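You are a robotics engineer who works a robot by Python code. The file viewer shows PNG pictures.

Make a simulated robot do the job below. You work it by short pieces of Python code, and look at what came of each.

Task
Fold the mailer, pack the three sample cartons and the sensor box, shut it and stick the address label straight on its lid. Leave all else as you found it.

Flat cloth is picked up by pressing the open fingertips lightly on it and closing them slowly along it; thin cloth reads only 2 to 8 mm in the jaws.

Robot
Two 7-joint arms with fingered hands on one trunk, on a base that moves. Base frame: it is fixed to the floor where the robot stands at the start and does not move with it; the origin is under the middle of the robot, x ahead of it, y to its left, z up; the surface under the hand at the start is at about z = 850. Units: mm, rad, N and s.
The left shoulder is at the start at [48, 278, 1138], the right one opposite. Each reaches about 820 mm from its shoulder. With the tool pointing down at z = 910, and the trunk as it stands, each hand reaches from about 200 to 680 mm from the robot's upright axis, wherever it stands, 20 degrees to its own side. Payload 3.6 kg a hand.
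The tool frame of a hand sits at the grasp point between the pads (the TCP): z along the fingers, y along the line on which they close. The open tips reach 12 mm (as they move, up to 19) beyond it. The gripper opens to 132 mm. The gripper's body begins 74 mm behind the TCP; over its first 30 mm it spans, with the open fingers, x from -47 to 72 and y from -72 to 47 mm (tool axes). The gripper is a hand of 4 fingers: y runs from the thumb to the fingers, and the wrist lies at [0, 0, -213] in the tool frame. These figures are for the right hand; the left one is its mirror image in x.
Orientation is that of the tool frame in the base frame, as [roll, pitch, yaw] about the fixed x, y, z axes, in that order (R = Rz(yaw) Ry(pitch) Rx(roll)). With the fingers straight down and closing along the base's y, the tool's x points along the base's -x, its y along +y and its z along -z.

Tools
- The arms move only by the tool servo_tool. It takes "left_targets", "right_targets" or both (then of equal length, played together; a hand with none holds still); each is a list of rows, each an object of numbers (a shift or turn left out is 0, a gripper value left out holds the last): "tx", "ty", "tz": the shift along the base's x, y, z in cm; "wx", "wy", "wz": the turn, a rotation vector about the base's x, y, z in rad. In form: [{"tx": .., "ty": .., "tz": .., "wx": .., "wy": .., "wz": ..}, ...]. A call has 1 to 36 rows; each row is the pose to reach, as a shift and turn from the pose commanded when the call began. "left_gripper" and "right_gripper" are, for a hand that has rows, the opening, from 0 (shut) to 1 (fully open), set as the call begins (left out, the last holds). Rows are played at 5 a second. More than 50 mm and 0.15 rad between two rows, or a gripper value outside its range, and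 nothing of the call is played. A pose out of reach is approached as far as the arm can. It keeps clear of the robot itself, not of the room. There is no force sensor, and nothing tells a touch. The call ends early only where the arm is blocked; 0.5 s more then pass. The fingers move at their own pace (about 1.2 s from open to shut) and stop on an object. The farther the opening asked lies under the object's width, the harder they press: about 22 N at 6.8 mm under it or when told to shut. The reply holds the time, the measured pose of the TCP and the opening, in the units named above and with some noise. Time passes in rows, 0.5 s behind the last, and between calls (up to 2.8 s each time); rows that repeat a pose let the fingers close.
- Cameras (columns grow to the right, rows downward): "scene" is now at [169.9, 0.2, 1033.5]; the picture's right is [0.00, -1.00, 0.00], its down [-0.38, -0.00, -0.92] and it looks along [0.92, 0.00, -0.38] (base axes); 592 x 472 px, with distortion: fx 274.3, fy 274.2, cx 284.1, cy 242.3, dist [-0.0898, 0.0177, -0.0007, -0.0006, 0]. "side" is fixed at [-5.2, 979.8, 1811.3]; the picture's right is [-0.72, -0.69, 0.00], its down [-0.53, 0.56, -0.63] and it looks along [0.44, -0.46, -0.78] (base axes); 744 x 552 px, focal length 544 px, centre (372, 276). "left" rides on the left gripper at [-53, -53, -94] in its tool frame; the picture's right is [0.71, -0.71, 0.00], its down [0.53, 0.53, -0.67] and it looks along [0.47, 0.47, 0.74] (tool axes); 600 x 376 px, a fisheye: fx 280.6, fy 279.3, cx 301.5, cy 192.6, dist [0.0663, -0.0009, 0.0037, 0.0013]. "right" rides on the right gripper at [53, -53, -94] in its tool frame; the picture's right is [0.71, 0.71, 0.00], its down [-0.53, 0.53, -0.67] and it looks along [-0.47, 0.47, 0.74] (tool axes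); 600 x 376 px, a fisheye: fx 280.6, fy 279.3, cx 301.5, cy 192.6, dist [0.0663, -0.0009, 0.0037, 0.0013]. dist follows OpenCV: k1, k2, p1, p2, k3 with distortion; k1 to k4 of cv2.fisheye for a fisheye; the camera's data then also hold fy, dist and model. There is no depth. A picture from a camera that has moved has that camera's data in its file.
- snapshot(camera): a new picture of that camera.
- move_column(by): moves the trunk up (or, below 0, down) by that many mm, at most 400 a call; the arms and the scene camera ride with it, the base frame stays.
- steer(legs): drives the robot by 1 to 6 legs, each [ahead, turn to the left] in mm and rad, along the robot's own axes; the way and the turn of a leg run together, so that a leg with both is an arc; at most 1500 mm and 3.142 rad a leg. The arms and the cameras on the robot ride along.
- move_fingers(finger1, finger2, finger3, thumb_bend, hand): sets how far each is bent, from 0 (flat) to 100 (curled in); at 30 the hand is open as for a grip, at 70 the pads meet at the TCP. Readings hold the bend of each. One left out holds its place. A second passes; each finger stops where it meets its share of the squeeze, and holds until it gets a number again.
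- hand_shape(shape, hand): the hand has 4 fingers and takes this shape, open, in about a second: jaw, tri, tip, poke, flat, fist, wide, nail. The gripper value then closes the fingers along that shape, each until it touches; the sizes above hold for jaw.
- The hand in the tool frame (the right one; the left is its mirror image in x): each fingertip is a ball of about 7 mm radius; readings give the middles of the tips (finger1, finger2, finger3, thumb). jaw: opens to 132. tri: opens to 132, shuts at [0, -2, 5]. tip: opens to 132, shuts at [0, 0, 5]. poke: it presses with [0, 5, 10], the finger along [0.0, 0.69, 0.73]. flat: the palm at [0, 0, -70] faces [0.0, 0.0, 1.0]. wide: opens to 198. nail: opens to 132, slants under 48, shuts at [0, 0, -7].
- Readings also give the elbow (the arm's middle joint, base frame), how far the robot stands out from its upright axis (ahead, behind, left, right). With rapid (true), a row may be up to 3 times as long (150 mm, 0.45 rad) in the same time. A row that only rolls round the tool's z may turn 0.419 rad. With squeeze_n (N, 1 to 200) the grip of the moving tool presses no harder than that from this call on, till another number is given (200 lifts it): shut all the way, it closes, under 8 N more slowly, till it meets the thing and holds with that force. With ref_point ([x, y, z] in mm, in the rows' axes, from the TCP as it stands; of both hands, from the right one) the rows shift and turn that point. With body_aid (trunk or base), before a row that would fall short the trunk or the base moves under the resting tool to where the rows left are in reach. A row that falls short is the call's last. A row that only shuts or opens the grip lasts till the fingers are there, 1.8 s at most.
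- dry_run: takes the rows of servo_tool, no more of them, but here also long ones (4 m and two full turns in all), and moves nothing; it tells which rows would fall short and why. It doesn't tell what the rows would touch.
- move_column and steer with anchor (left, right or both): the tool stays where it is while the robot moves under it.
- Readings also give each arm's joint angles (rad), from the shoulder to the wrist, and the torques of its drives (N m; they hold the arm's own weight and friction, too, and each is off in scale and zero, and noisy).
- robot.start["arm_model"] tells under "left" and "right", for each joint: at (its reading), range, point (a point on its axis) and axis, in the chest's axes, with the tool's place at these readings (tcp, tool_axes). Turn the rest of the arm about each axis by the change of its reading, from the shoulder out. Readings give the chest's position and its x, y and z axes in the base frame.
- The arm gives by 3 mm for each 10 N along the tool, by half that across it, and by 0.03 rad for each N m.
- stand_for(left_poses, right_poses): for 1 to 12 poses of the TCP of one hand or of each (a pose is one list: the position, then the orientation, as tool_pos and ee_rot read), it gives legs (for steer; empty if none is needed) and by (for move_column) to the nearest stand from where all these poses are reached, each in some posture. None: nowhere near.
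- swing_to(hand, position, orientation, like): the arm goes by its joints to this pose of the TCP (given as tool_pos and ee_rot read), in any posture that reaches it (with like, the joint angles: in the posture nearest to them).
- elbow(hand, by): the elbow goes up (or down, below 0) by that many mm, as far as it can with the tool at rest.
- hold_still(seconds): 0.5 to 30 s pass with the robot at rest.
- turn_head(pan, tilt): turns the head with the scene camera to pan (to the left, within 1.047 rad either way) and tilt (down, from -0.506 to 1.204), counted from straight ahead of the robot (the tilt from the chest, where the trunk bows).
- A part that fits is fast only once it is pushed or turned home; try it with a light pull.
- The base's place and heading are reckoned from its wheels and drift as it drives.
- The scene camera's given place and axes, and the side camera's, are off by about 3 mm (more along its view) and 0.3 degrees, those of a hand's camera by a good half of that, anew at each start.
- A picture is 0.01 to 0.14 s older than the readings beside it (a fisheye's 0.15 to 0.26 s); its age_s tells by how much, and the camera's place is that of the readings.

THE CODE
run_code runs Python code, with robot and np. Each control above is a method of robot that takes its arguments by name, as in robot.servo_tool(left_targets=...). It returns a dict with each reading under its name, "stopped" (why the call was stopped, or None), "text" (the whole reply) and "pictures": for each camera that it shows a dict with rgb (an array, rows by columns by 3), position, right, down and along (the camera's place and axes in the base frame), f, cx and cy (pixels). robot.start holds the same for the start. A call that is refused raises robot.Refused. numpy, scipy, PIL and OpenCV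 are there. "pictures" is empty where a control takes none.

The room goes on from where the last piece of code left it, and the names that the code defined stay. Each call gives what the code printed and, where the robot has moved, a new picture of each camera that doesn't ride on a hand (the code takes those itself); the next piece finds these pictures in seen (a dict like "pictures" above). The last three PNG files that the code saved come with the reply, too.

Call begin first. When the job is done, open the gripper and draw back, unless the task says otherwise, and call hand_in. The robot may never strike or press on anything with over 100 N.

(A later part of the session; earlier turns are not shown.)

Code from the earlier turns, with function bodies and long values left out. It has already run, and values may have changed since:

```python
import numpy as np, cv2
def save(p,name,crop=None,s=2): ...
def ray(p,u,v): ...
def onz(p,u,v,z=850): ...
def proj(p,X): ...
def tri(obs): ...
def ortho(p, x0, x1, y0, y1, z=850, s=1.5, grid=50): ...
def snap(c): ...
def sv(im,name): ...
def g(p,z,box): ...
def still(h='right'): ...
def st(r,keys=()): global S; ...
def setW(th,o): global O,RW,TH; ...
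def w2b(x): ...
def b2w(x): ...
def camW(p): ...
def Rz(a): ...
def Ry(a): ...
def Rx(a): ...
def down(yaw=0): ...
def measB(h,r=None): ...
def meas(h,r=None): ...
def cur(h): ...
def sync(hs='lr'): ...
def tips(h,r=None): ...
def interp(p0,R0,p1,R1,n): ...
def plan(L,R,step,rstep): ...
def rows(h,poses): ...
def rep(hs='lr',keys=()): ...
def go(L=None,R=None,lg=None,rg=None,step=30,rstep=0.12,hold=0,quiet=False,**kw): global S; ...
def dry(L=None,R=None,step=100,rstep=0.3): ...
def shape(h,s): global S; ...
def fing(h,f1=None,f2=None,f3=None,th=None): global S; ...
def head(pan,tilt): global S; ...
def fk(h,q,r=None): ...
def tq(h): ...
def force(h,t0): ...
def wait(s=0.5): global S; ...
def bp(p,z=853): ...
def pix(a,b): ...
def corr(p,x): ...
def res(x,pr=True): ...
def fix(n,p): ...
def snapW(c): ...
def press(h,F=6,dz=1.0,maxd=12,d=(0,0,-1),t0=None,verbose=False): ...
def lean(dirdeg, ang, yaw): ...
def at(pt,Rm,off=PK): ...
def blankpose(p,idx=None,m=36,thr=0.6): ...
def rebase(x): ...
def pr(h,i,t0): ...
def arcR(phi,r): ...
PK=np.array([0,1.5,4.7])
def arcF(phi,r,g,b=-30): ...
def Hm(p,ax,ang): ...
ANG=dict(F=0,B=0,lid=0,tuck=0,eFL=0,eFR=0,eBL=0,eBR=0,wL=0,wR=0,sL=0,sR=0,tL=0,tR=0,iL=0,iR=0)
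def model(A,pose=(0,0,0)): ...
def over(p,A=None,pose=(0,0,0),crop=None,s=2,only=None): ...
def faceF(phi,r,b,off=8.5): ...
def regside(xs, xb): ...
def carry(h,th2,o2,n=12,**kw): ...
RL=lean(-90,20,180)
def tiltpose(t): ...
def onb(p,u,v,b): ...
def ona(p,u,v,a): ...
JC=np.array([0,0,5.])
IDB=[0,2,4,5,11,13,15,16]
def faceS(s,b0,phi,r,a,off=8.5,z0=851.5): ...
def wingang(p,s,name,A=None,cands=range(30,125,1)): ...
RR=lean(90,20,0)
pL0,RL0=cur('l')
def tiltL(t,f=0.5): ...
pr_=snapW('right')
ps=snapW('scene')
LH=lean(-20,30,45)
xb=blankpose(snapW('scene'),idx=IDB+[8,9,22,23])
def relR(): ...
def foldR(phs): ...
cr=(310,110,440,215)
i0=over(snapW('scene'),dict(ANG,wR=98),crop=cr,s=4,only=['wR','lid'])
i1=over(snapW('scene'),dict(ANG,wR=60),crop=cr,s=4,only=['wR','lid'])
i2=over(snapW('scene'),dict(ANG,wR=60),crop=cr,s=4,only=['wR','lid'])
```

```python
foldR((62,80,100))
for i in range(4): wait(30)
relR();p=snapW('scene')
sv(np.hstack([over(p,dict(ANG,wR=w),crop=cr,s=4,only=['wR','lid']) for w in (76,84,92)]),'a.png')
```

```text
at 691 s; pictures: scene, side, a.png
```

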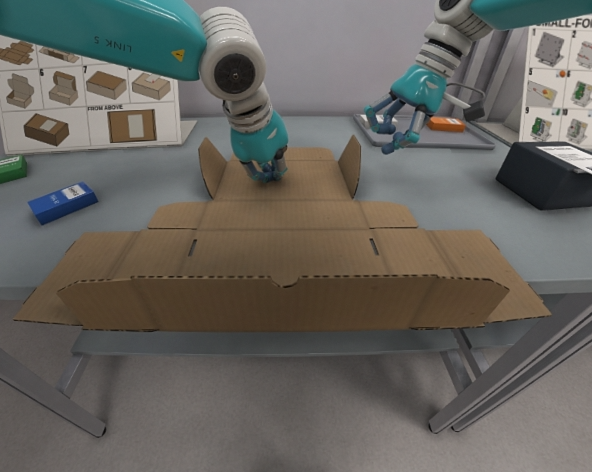

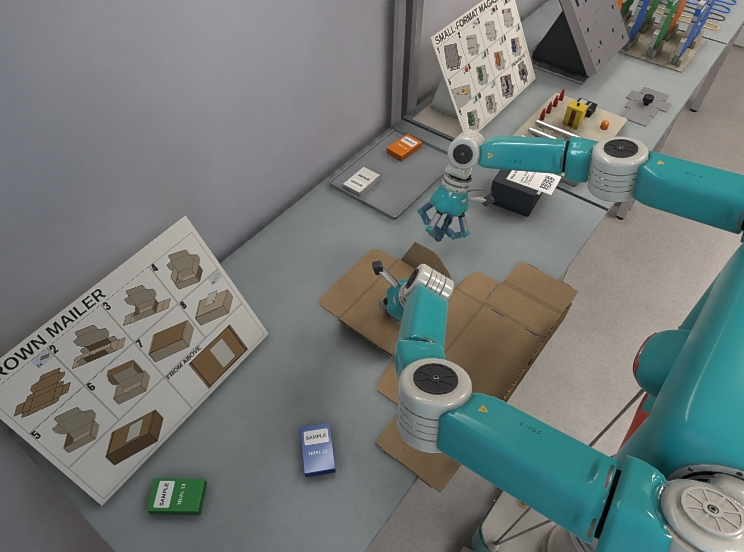

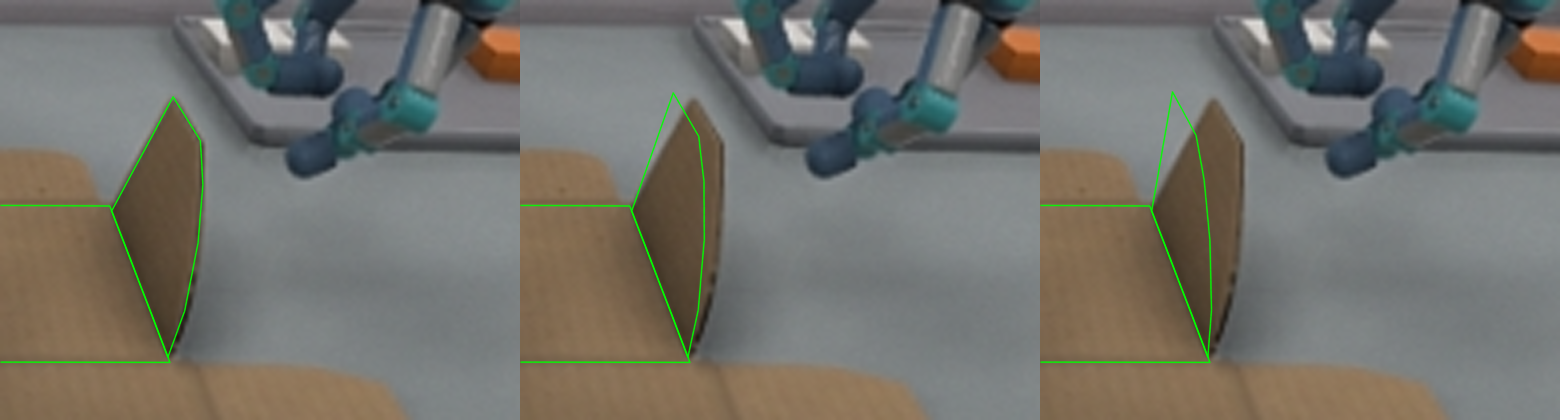

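```python
foldR((62,80,100,110,118));wait(25)
i0=over(snapW('scene'),dict(ANG,wR=114),crop=cr,s=4,only=['wR','lid'])
go(R=[at(faceS(-1,109,ph,55,241),RR,PK) for ph in (105,92)]+[at(faceS(-1,109,92,55,241)+[0,-30,3],RR,PK)],step=8,hold=2,quiet=True)
p=snapW('scene')
sv(np.hstack([i0]+[over(p,dict(ANG,wR=w),crop=cr,s=4,only=['wR','lid']) for w in (90,96)]),'a.png')
```

```text
at 722 s; pictures: scene, side, a.png
```

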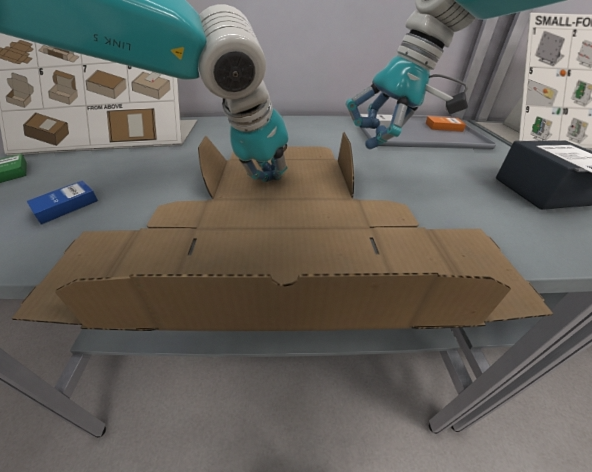

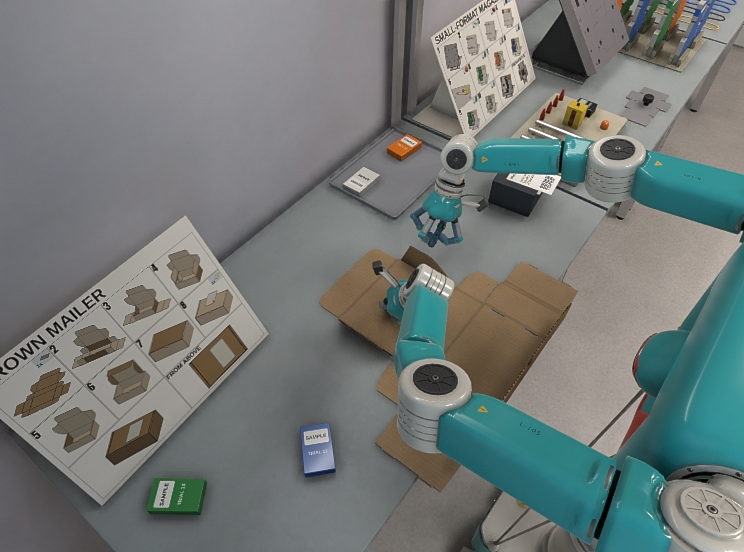

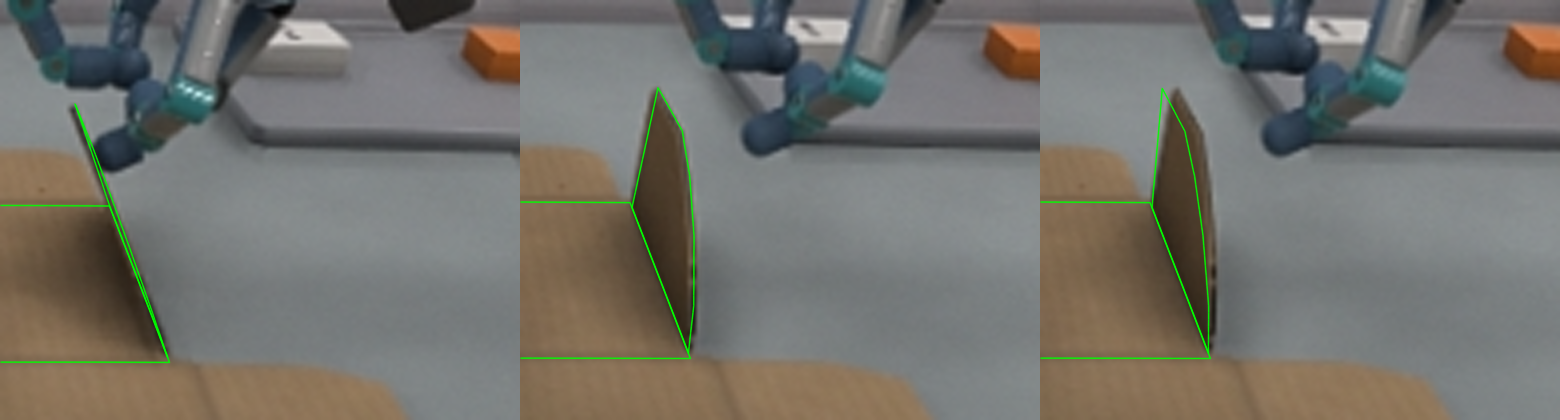

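```python
foldR((92,105,115,124));wait(20)
go(R=[at(faceS(-1,109,ph,55,241),RR,PK) for ph in (110,96)]+[at(faceS(-1,109,96,55,241)+[0,-30,3],RR,PK),at([200,-170,970],RR,PK)],step=10,hold=2,quiet=True)
i0=over(snapW('scene'),dict(ANG,wR=94),crop=cr,s=4,only=['wR','lid'])
go(L=[(cur('l')[0]+[0,0,100],None),([150,220,1000],down(110))],quiet=True)
shape('l','poke');shape('r','jaw')
RH=lean(20,30,135)
go(R=[([150,-80,1000],down(90)),at([225,-25,960],RH,JC)],L=[([180,220,990],down(170)),at([241,190,905],RL,PK)],rg=0,hold=1,quiet=True)
go(R=at([225,-25,868],RH,JC),step=15,hold=1,quiet=True)
press('r',14,dz=2,maxd=20)
xb=blankpose(snapW('scene'),idx=IDB+[8,9,22,23]);rebase(xb)
go(L=[at(faceS(1,109,62,55,241)+[0,15,0],RL,PK)]+[at(faceS(1,109,ph,55,241),RL,PK) for ph in (62,80,100,112,123)],step=8,quiet=True)
cl=(150,110,280,215)
i1=over(snapW('scene'),dict(ANG,wL=120),crop=cl,s=4,only=['wL','lid'])
wait(25)
go(L=[at(faceS(1,109,ph,55,241),RL,PK) for ph in (110,96)]+[at(faceS(1,109,96,55,241)+[0,30,3],RL,PK)],step=10,hold=2,quiet=True)
i2=over(snapW('scene'),dict(ANG,wL=94),crop=cl,s=4,only=['wL','lid'])
sv(np.hstack([i0,i1,i2]),'a.png')
```

```text
press r at [222.65 -25.86 856.33] meas [221.22 -34.09 866.8 ] F [-3.79 -2.89 15.78]
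blank pose [-0.48 -0.03  0.06] n 10 med res 0.7832446348559614
at 797 s; pictures: scene, side, a.png
```

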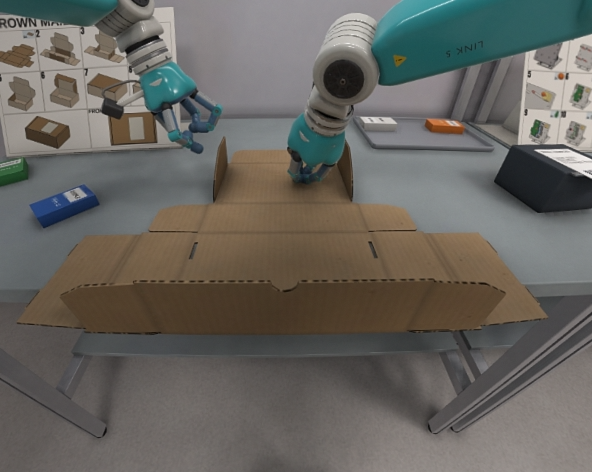

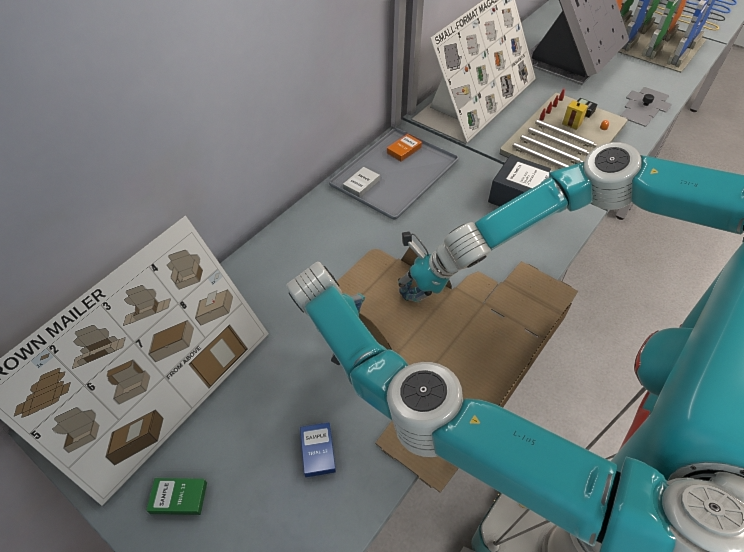

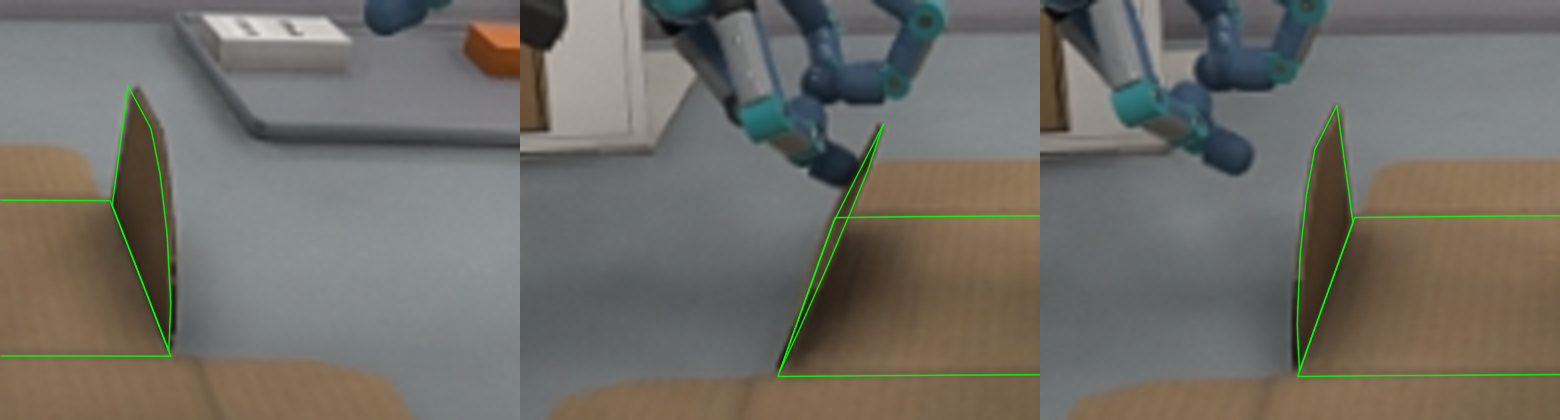

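```python
ANG.update(wL=94,wR=93)
go(R=[(cur('r')[0]+[0,0,100],None),([100,-220,1010],down(60))],L=([120,220,1010],down(135)),quiet=True)
shape('l','jaw');shape('r','poke')
S=robot.steer(legs=[[95,0]]);sync();print(S['stopped'],S['robot x, y, heading'],b2w(S['robot x, y, heading'][:2]+[0]))
head(0,0.62)
xb=blankpose(snapW('scene'),idx=IDB+[22,23]);xs=blankpose(snapW('side'),idx=IDB+[22,23,1,3,12,14])
sv(over(snapW('scene'),ANG,pose=xb,s=2),'a.png')
```

```text
None [-81.1, 385.0, 0.088] [-290.06    3.06    0.  ]
blank pose [-1.84 -0.18  0.06] n 10 med res 0.4803581392827425
blank pose [ 0.62 -1.04  0.42] n 9 med res 0.36776854714780427
at 807 s; pictures: scene, side, a.png
```

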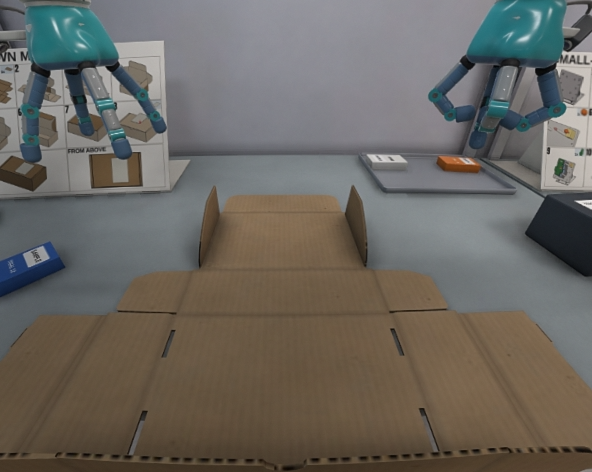

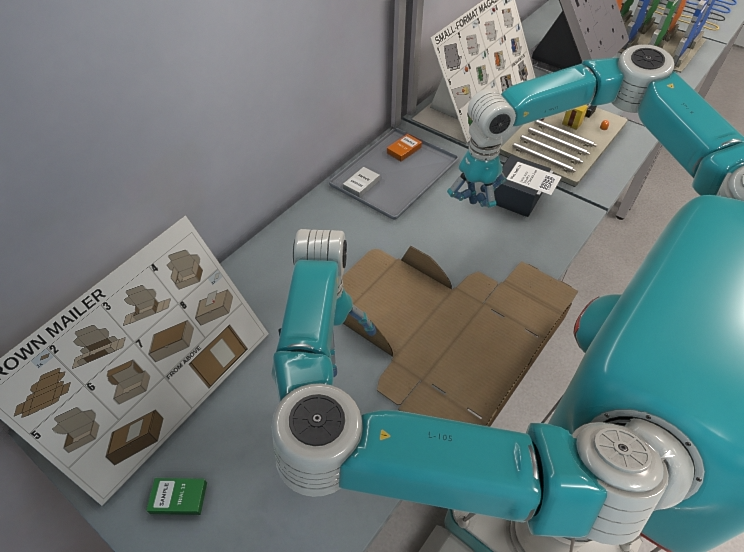

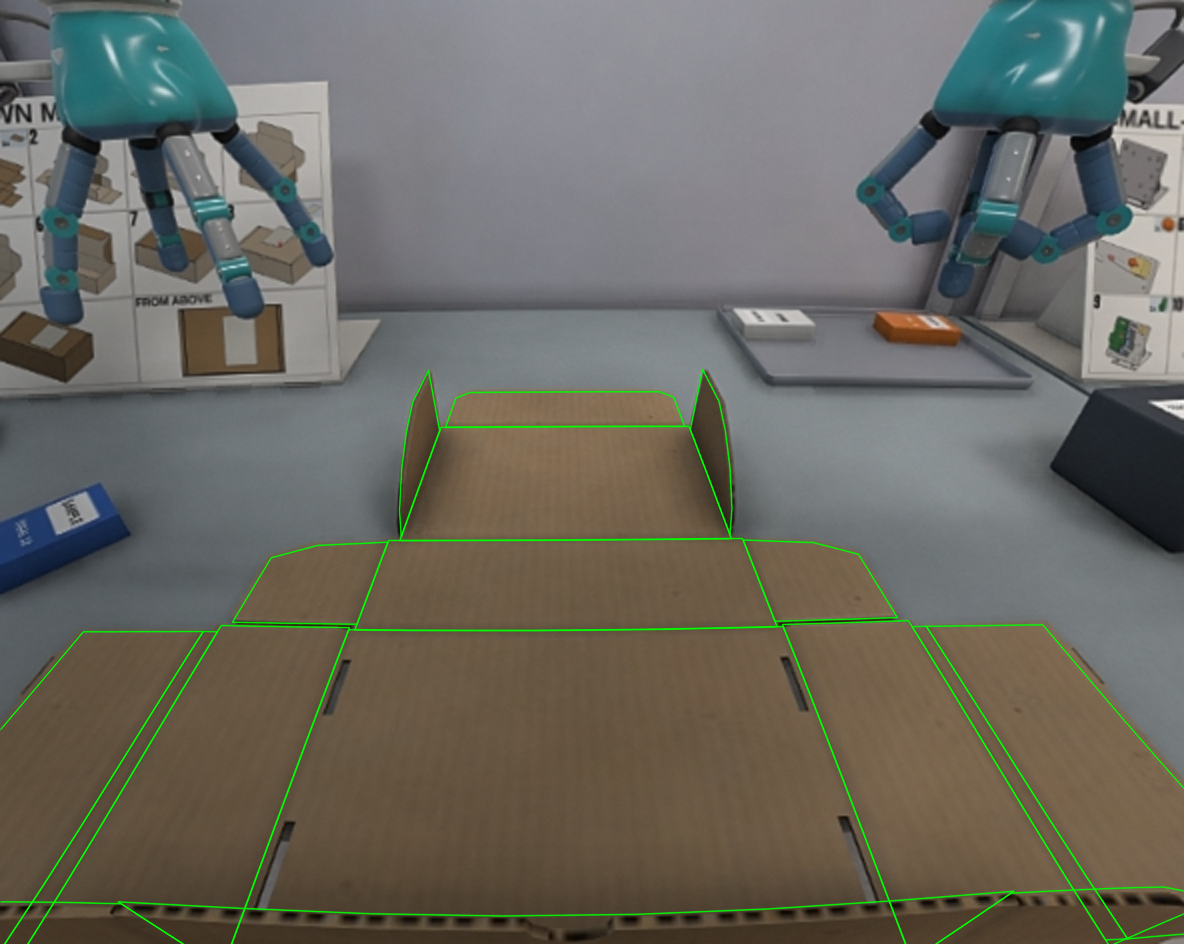

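```python
regside(xs,xb);rebase(xb)
def RT(fw): return Ry(-fw)@lean(90,30,0)
print(RT(12)[:,2])
go(L=([243,106,960],down(135)),R=[([250,-180,980],lean(90,15,0)),at([347,-150,920],RT(12),PK)],lg=0.4,hold=1)
go(L=([243,106,903],None),step=15,hold=1,quiet=True)
go(lg=0,hold=5,squeeze_n=8,quiet=True)
pL0,RL0=cur('l')
go(L=[tiltL(t,1) for t in (2,4,6.5)],step=5,hold=2)
pr_=snapW('right');save(pr_,'a.png')
```

```text
[ 0.18  0.5  -0.85]
  l [242.2 107.5 958.3] err [-0.8  1.5 -1.7] rerr [ 0.1 -0.2 -0.1] w 52.0 q [ 1.47  0.57 -1.37  1.3  -1.57  1.44  1.8 ]
  r [ 341.7 -155.4  924.9] err [-4.6 -1.7  1.7] rerr [-0.1  0.  -0.3] w 0.0 q [ 1.25  0.62 -1.22  0.94 -1.3   1.    1.9 ]
  l [232.9 106.9 933. ] err [-2.4  0.9  0.3] rerr [-0.1  0.2  0. ] w 5.3 q [ 1.42  0.61 -1.42  1.45 -1.71  1.34  1.94]
at 816 s; pictures: scene, side, a.png
```

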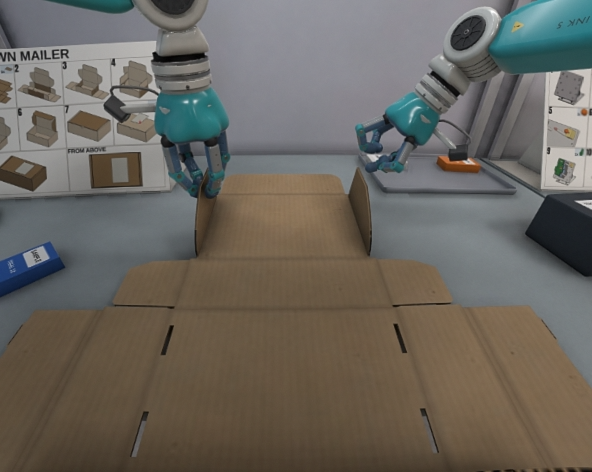

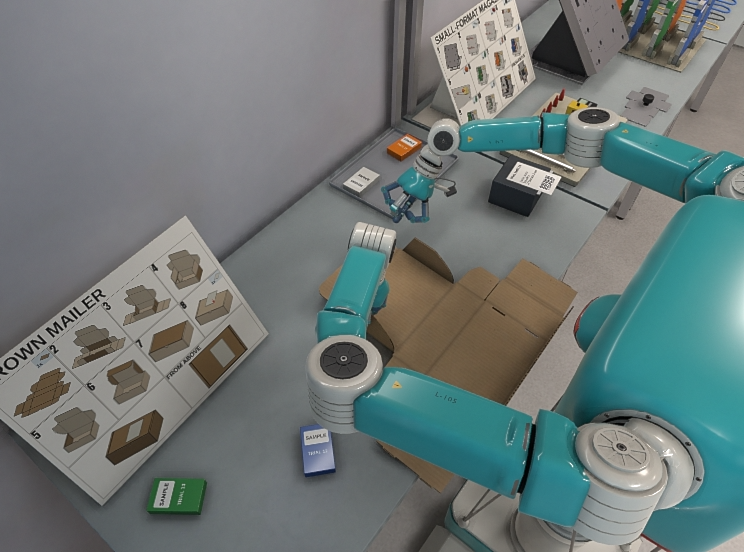

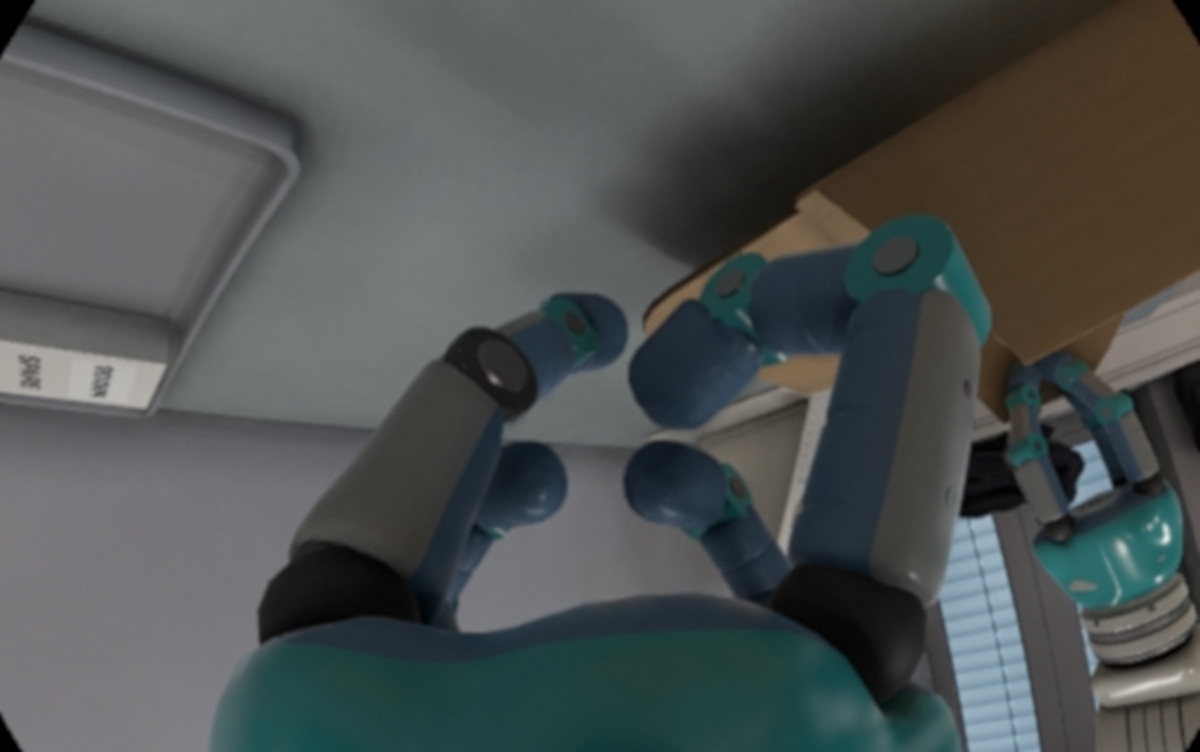

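```python
print(onb(pr_,655/2,305/2,-105),onb(pr_,797/2,212/2,-105))
zt=onb(pr_,680/2,287/2,-105)[2]
go(R=[at([349,-130,zt-13],RT(12),PK),at([349,-92,zt-13],RT(12),PK)],step=8,hold=1)
go(R=at([351,-92,862],RT(12),PK),L=tiltL(2.5,1),step=4,rstep=0.03)
go(lg=0.3,hold=3,squeeze_n=200,quiet=True)
go(L=(cur('l')[0]+[0,0,60],None),quiet=True)
LH=lean(-10,20,90)
go(L=[([215,30,975],down(90)),at([215,15,900],LH,JC)],lg=0,hold=1,quiet=True)
go(L=at([215,15,868],LH,JC),step=6,hold=1,quiet=True)
press('l',16,dz=2,maxd=20)
xb=blankpose(snapW('scene'),idx=IDB+[8,9,22,23]);rebase(xb)
print(tips('r')[3])
save(snapW('right'),'a.png',s=1.5)
```

```text
[ 351.08 -105.    896.08] [ 299.73 -105.    889.44]
  r [344.8 -96.7 885.5] err [-3.5 -1.1  0.9] rerr [-0.2 -0.  -0.3] w 0.0 q [ 1.25  0.44 -1.24  0.76 -1.32  0.94  1.88]
  l [239.1 107.2 914.9] err [-1.4  1.2  0.4] rerr [ 0.3 -0.2  0. ] w 5.3 q [ 1.4   0.56 -1.42  1.33 -1.66  1.35  1.85]
  r [346.8 -94.6 866.5] err [-3.5  1.1  1.3] rerr [-0.1 -0.   0.1] w 0.0 q [ 1.23  0.38 -1.23  0.65 -1.31  0.94  1.8 ]
press l at [213.32  15.3  856.7 ] meas [210.18  15.21 867.3 ] F [-1.85  2.35 19.15]
blank pose [-0.21  7.05 -0.26] n 10 med res 0.3762356978521453
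[348.02 -98.02 859.89]
at 832 s; pictures: scene, side, a.png
```

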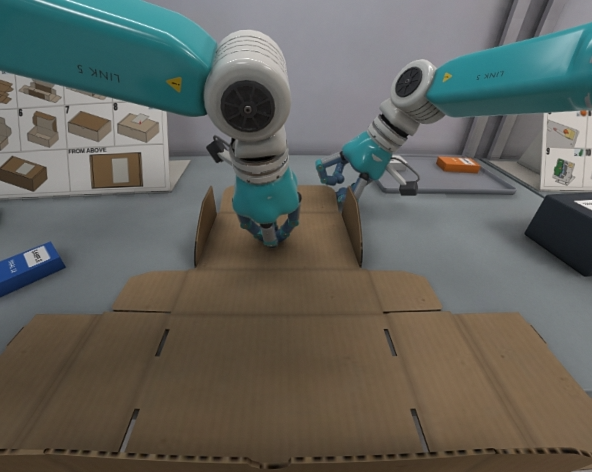

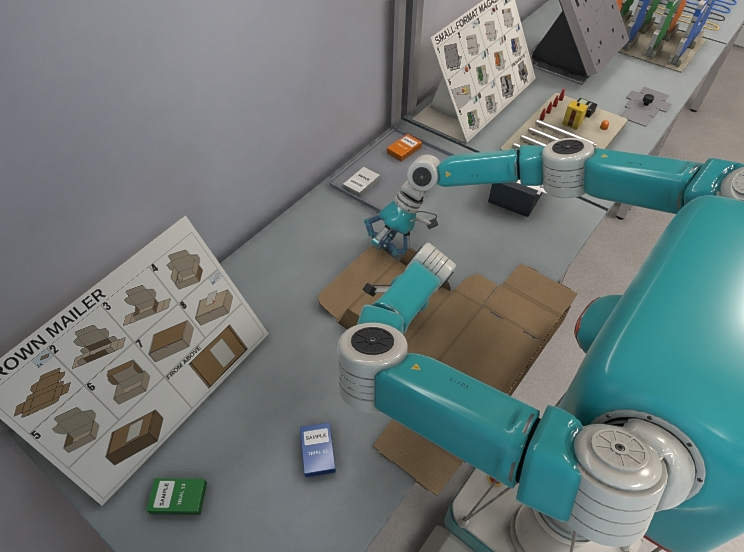

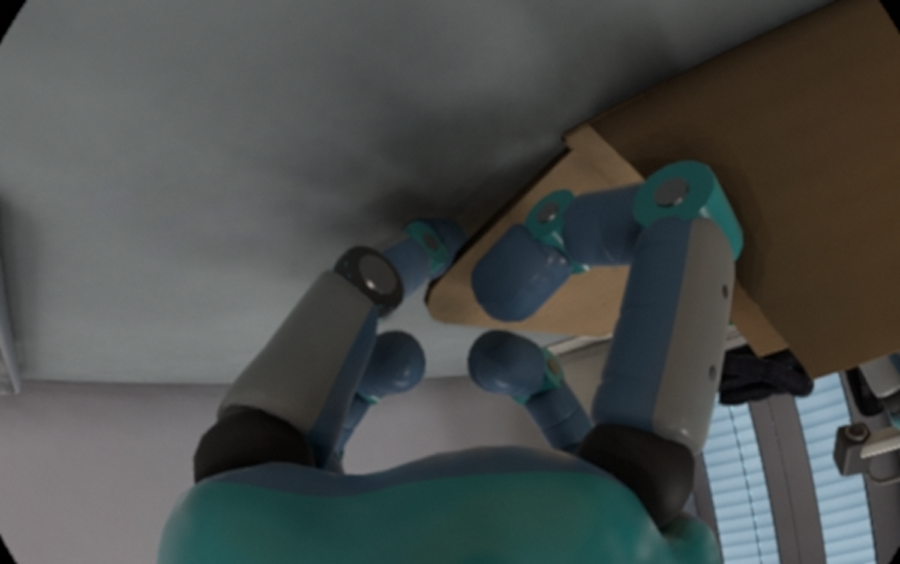

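```python
def faceB(a0,phi,r,b,off=9,z0=851.5):
    ph=np.radians(phi);return np.array([a0+r*np.cos(ph)+off*np.sin(ph),b,z0+r*np.sin(ph)-off*np.cos(ph)])
t0=tq('r')
go(R=at([353,-91,861],RT(12),PK),step=3,quiet=True)
for phi,fw in ((30,12),(45,11),(60,9),(75,6),(90,3)):
    go(R=at(faceB(301,phi,52,-91),RT(fw),PK),step=6,quiet=True);print(phi,end=' ');pr('r',3,t0)
i0=over(snapW('side'),dict(ANG,tuck=87),crop=(290,200,460,370),s=3,only=['tuck','lid'])
wait(15)
go(R=[at(faceB(301,75,52,-91),RT(6),PK),at(faceB(301,64,52,-91),RT(9),PK),at(faceB(301,64,52,-135),RT(9),PK),at([300,-190,970],RT(9),PK)],step=8,quiet=True)
go(L=[(cur('l')[0]+[0,0,100],None),([60,230,1000],down(90))],quiet=True)
i1=over(snapW('side'),dict(ANG,tuck=68),crop=(290,200,460,370),s=3,only=['tuck','lid'])
sv(np.hstack([i0,i1]),'a.png')
```

```text
30 [349.84 -94.65 872.95] [348.7  -94.62 865.39] [ 0.77 -1.87 -0.35] [-0.1, -0.9, 6.0]
45 [343.5  -94.65 885.16] [341.54 -93.47 878.52] [ 0.87 -2.7  -0.56] [0.1, 1.0, 5.2]
60 [334.27 -94.65 895.31] [332.23 -92.55 891.19] [ 3.02 -0.86 -0.68] [-0.4, 1.0, 5.1]
75 [322.8  -94.65 902.7 ] [321.09 -91.17 901.63] [ 2.8  -0.    0.91] [-0.4, 1.9, 4.6]
90 [309.83 -94.65 906.82] [308.03 -92.04 904.57] [3.5  0.58 2.44] [0.2, 0.5, 6.1]
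at 862 s; pictures: scene, side, a.png
```

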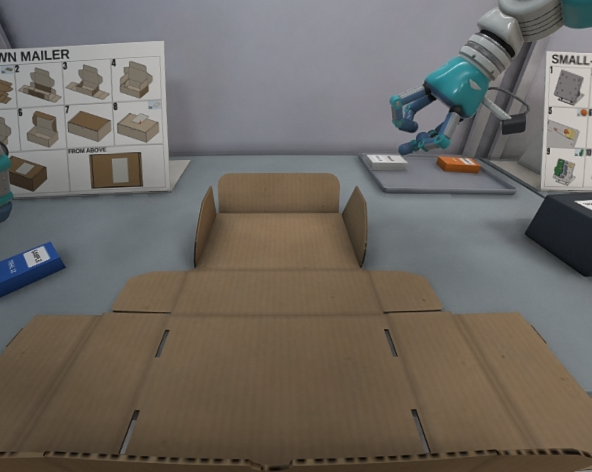

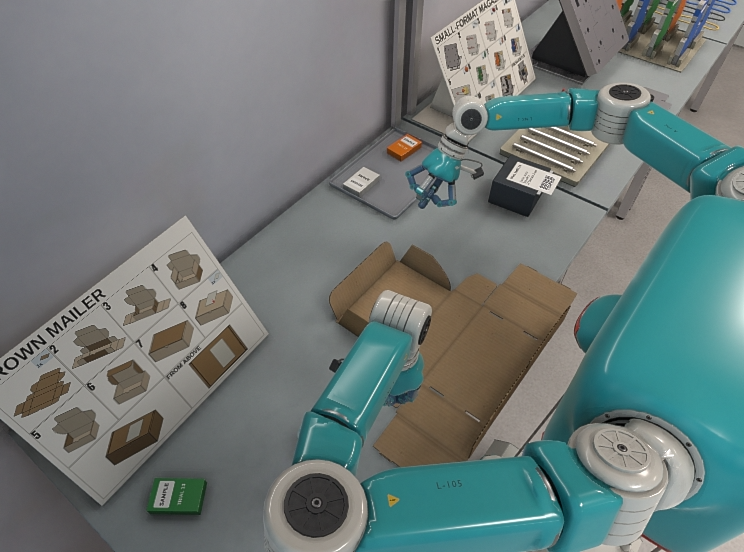

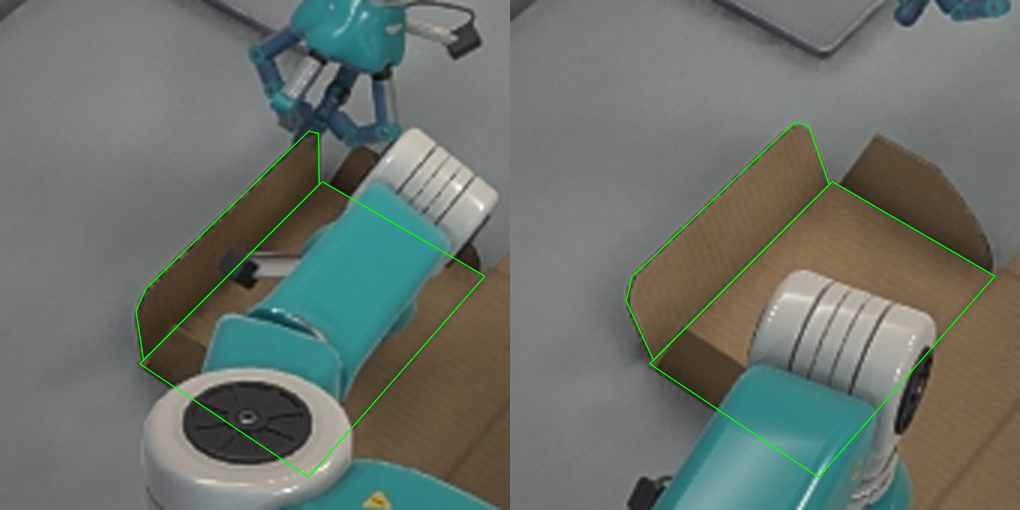

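```python
ANG.update(tuck=68)
xb=blankpose(snapW('scene'),idx=IDB+[8,9,22,23]);rebase(xb)
go(R=([120,-120,1000],down(60)),quiet=True)
shape('r','jaw')
RH=lean(70,25,135)
go(R=[([0,-20,990],down(100)),at([2,62,900],RH,JC)],L=([251,108,960],down(135)),rg=0,lg=0.35,hold=1)
go(R=at([2,62,869],RH,JC),step=10,hold=1,quiet=True)
press('r',26,dz=2,maxd=24)
def chain(phi,lam,x=100,s=16,b=108):
    f,l=np.radians([phi,phi+lam]);return np.array([76.5+74.5*np.cos(f)+x*np.cos(l)-s*np.sin(l),b,851.5+74.5*np.sin(f)+x*np.sin(l)+s*np.cos(l)])
def pinchpose(phi,lam,ln): return at(chain(phi,lam),lean(0,ln,135),JC)
go(L=pinchpose(0,0,0),step=15,hold=1)
PH1=[(8,2,7),(16,4,14),(25,6,22),(35,8,30),(45,10,38),(55,10,45),(66,10,52)]
dry(L=[pinchpose(*w) for w in PH1])
```

```text
blank pose [-0.15 -0.44  0.12] n 10 med res 0.2448646344887706
  l [246.  110.1 963.8] err [-5.   2.1  3.8] rerr [ 0.  -0.1 -0.1] w 45.6 q [ 1.51  0.6  -1.44  1.29 -1.5   1.4   1.77]
  r [ -1.8  60.1 906.4] err [-3.1  0.1  1.9] rerr [ 0.1 -0.1  0.1] w 37.8 q [ 1.45  0.35 -1.6   2.06 -2.2   1.04  1.37]
press r at [  1.28  60.01 855.53] meas [ -1.49  60.26 868.  ] F [-1.5  -6.18 26.13]
  l [248.3 108.8 873.1] err [-2.7  0.8  0.6] rerr [ 0.  -0.2 -0.1] w 45.6 q [ 1.38  0.49 -1.51  1.16 -1.59  1.27  1.72]
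every row is in reach
left fingertips at the last pose, as now bent (base frame): [[293.0, 556.0, 1005.0], [296.0, 514.0, 1004.0], [322.0, 517.0, 1038.0], [318.0, 559.0, 1038.0]]
at 878 s; pictures: scene, side
```

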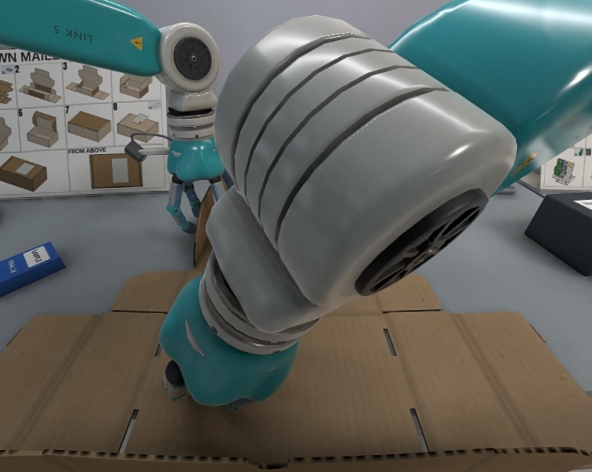

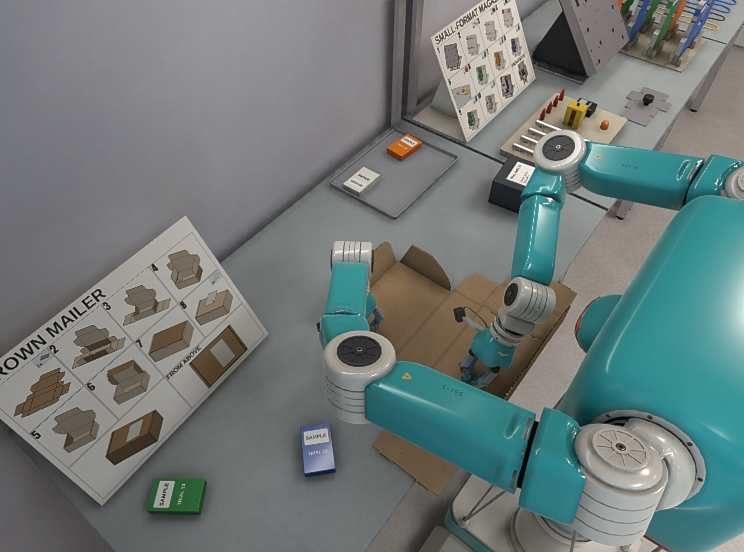

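```python
go(R=at([2,62,880],RH,JC),step=6,quiet=True)
RH=lean(70,25,65)
go(R=at([-2,62,880],RH,JC),quiet=True)
go(R=at([-2,62,869],RH,JC),step=10,hold=1)
press('r',26,dz=2,maxd=24)
go(lg=0,hold=5,squeeze_n=25)
tl0=tq('l')
for w in PH1:
    go(L=pinchpose(*w),step=10,quiet=True);print(w,meas('l')[0]-cur('l')[0],force('l',tl0))
head(0.35,0.5)
p=snapW('side');sv(over(p,dict(ANG,B=66,lid=10),crop=(280,170,600,500),s=3),'a.png')
```

```text
r [ -5.4  59.  874.1] err [-2.7 -1.   0.6] rerr [-0.2 -0.2 -0.2] w 0.0 q [ 1.06  0.3  -1.4   2.02 -2.37  1.3   2.34]
press r at [ -2.72  60.01 851.53] meas [ -5.11  60.22 867.  ] F [ 0.69 -3.04 29.36]
  l [248.1 109.9 872.9] err [-2.9  1.9  0.4] rerr [ 0.1 -0.1 -0.1] w 5.3 q [ 1.38  0.49 -1.51  1.16 -1.59  1.27  1.72]
(8, 2, 7) [-2.91  0.86  1.25] [0.82 0.14 0.77]
(16, 4, 14) [-2.12  0.56  0.08] [0.87 2.08 0.4 ]
(25, 6, 22) [-1.07  2.01  0.66] [1.4  1.85 1.93]
(35, 8, 30) [-0.52  0.85  1.14] [-0.54  2.72  2.85]
(45, 10, 38) [-1.17  1.65  0.79] [-0.28  1.31  5.4 ]
(55, 10, 45) [-1.89 -0.15  1.04] [0.09 0.86 4.86]
(66, 10, 52) [-1.69  1.07  0.36] [ 3.15 -0.31  3.18]
at 900 s; pictures: scene, side, a.png
```

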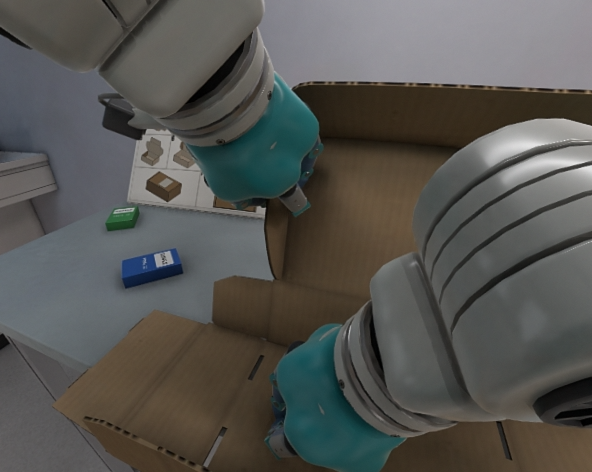

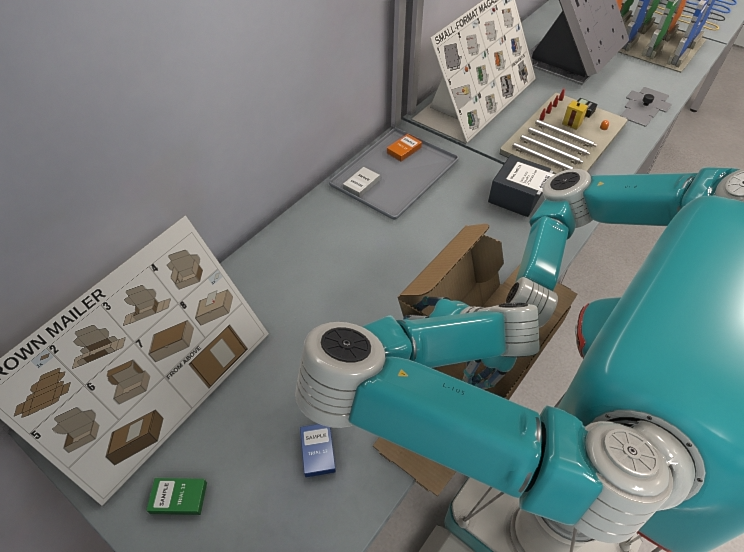

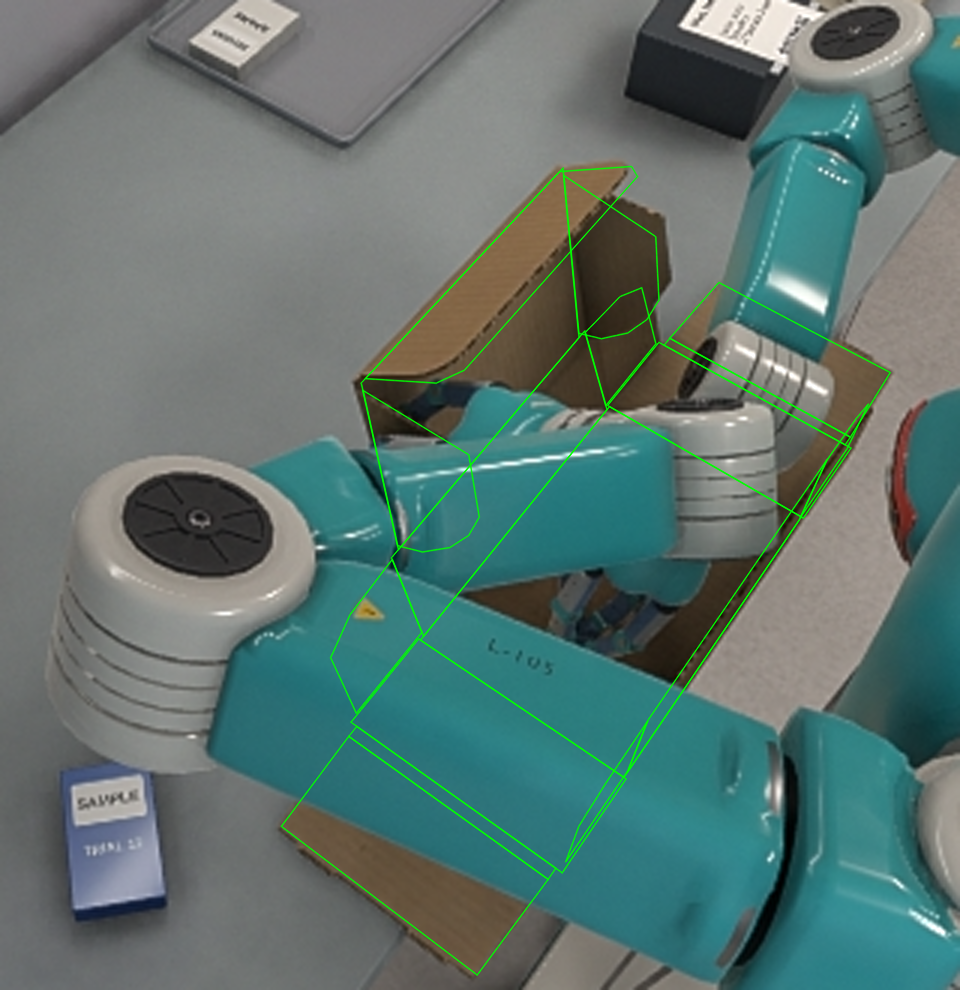

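```python
p=snapW('scene');sv(over(p,dict(ANG,B=66,lid=10),crop=(100,60,450,400),s=2.5),'a.png')
```

```text
at 900 s; pictures: a.png
```

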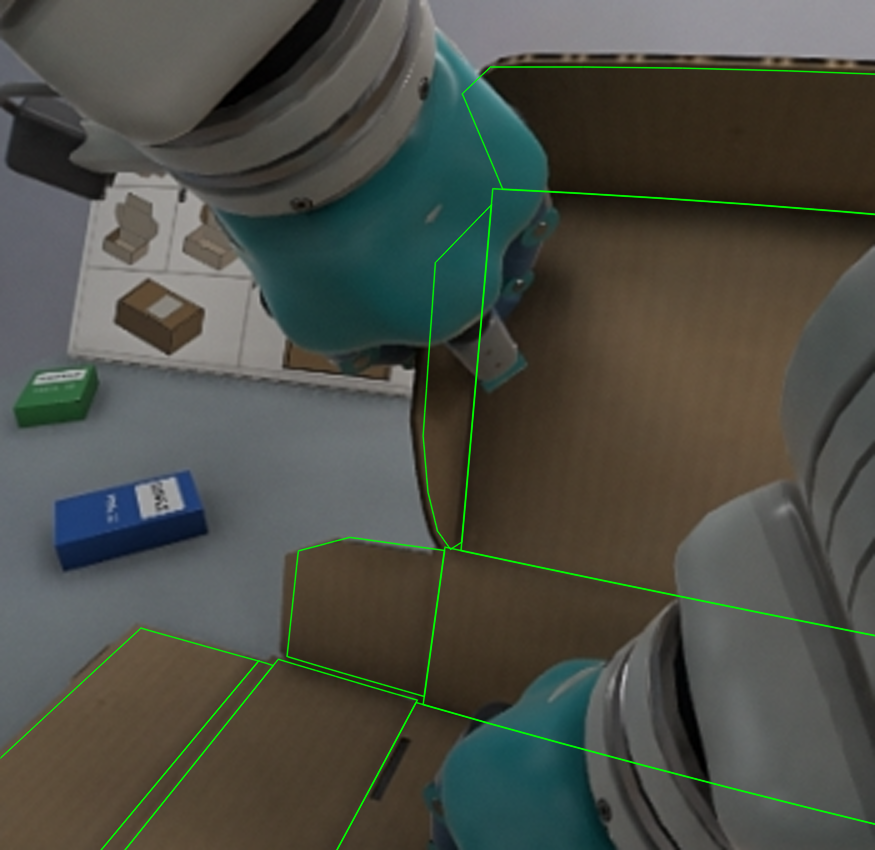

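```python
wait(10)
for w in [(56,0,40),(44,-7,25),(32,-12,10),(22,-18,-4),(20,-26,-10),(28,-38,-12),(38,-50,-12)]:
    go(L=pinchpose(*w),step=10,quiet=True);print(w,meas('l')[0]-cur('l')[0],force('l',tl0))
p=snapW('scene');a1=over(p,dict(ANG,B=38,lid=-50),crop=(100,130,450,400),s=2.5)
p=snapW('side');sv(over(p,dict(ANG,B=38,lid=-50),crop=(280,170,600,500),s=3),'b.png');sv(a1,'a.png')
```

```text
(56, 0, 40) [-2.22  1.31 -1.84] [-4.26  2.28  4.3 ]
(44, -7, 25) [-1.93  1.39  0.16] [-5.32  1.51  2.42]
(32, -12, 10) [-2.64  1.81 -0.24] [-0.69 -2.87  0.63]
(22, -18, -4) [-3.1   1.96  0.17] [-0.48 -3.46  0.81]
(20, -26, -10) [-1.06  2.48  1.84] [ 4.14 -2.42  1.22]
(28, -38, -12) [2.29 1.83 2.04] [ 9.58 -2.6   0.57]
(38, -50, -12) [4.43 4.54 2.78] [18.62  0.42  2.7 ]
at 919 s; pictures: scene, side, b.png, a.png
```

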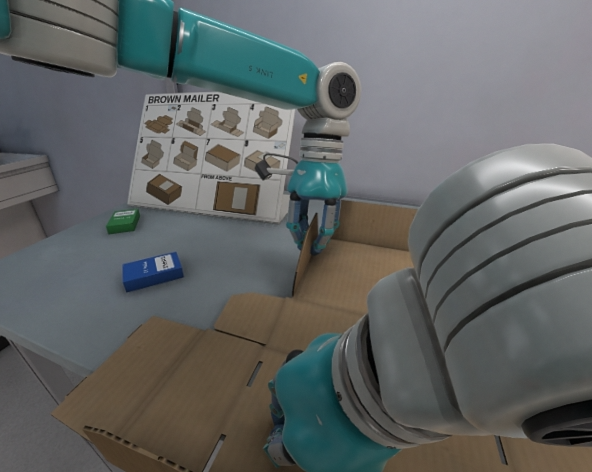

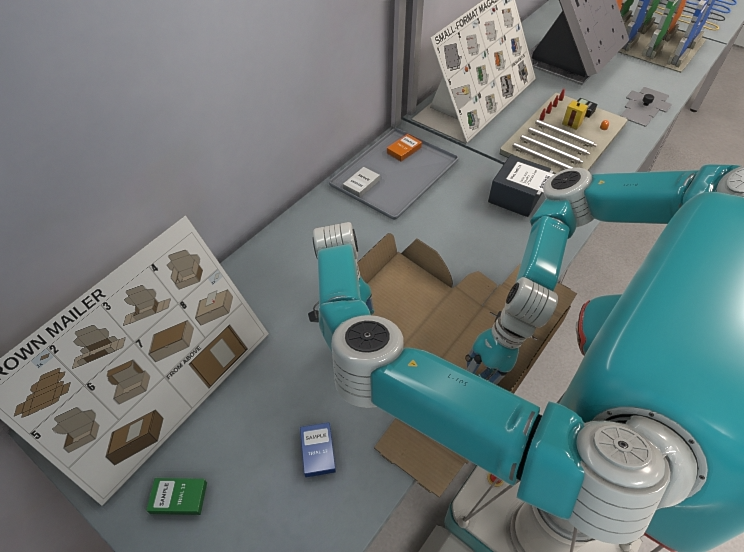

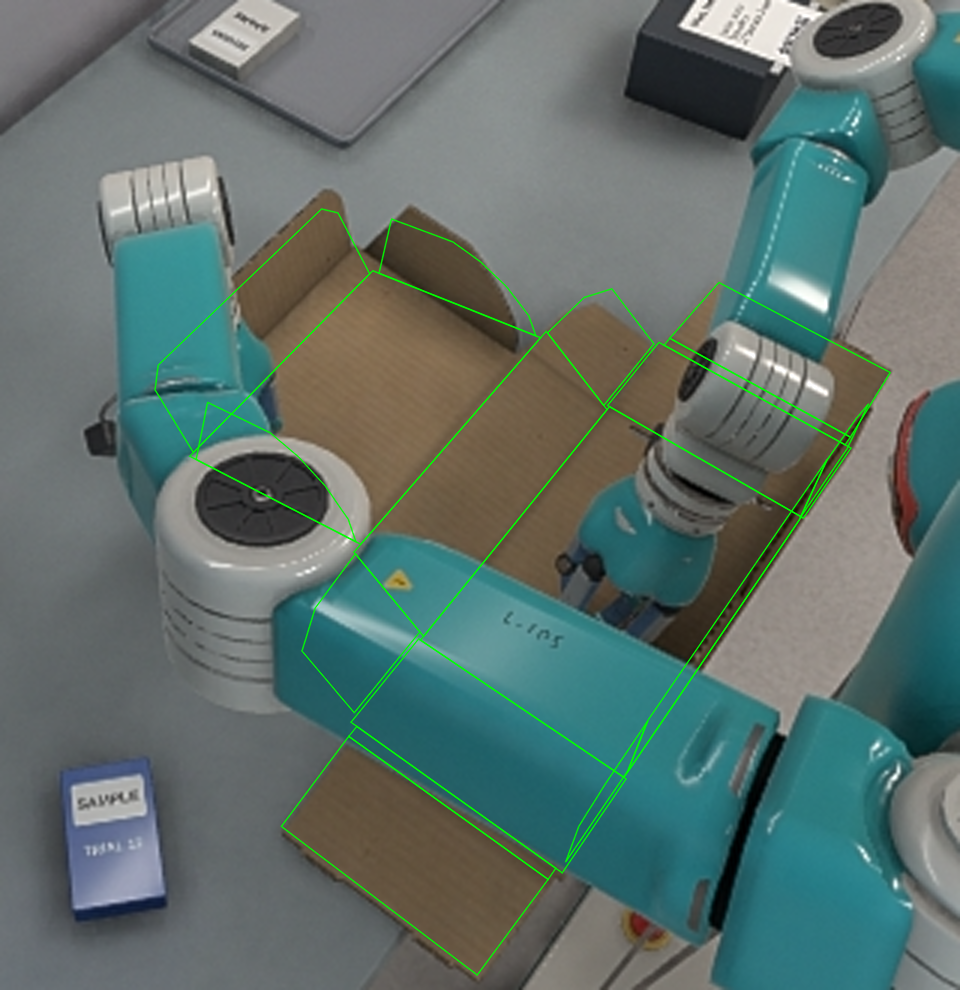

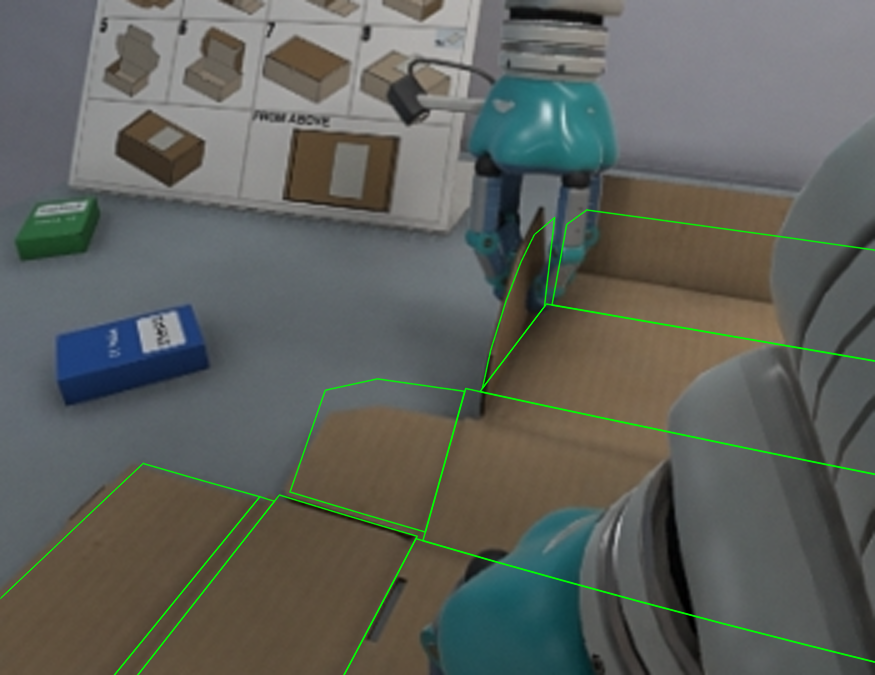

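```python
pS=snapW('scene');pD=snapW('side')
go(L=pinchpose(24,-22,-2),step=5,quiet=True);print(force('l',tl0))
sv(np.hstack([over(pD,dict(ANG,B=b_,lid=l_),crop=(340,220,520,340),s=4,only=['B','lid','eBR','wR','tuck']) for b_,l_ in((18,-15),(22,-20))]),'a.png')
```

```text
[-2.14  1.45  0.75]
at 920 s; pictures: scene, side, a.png
```

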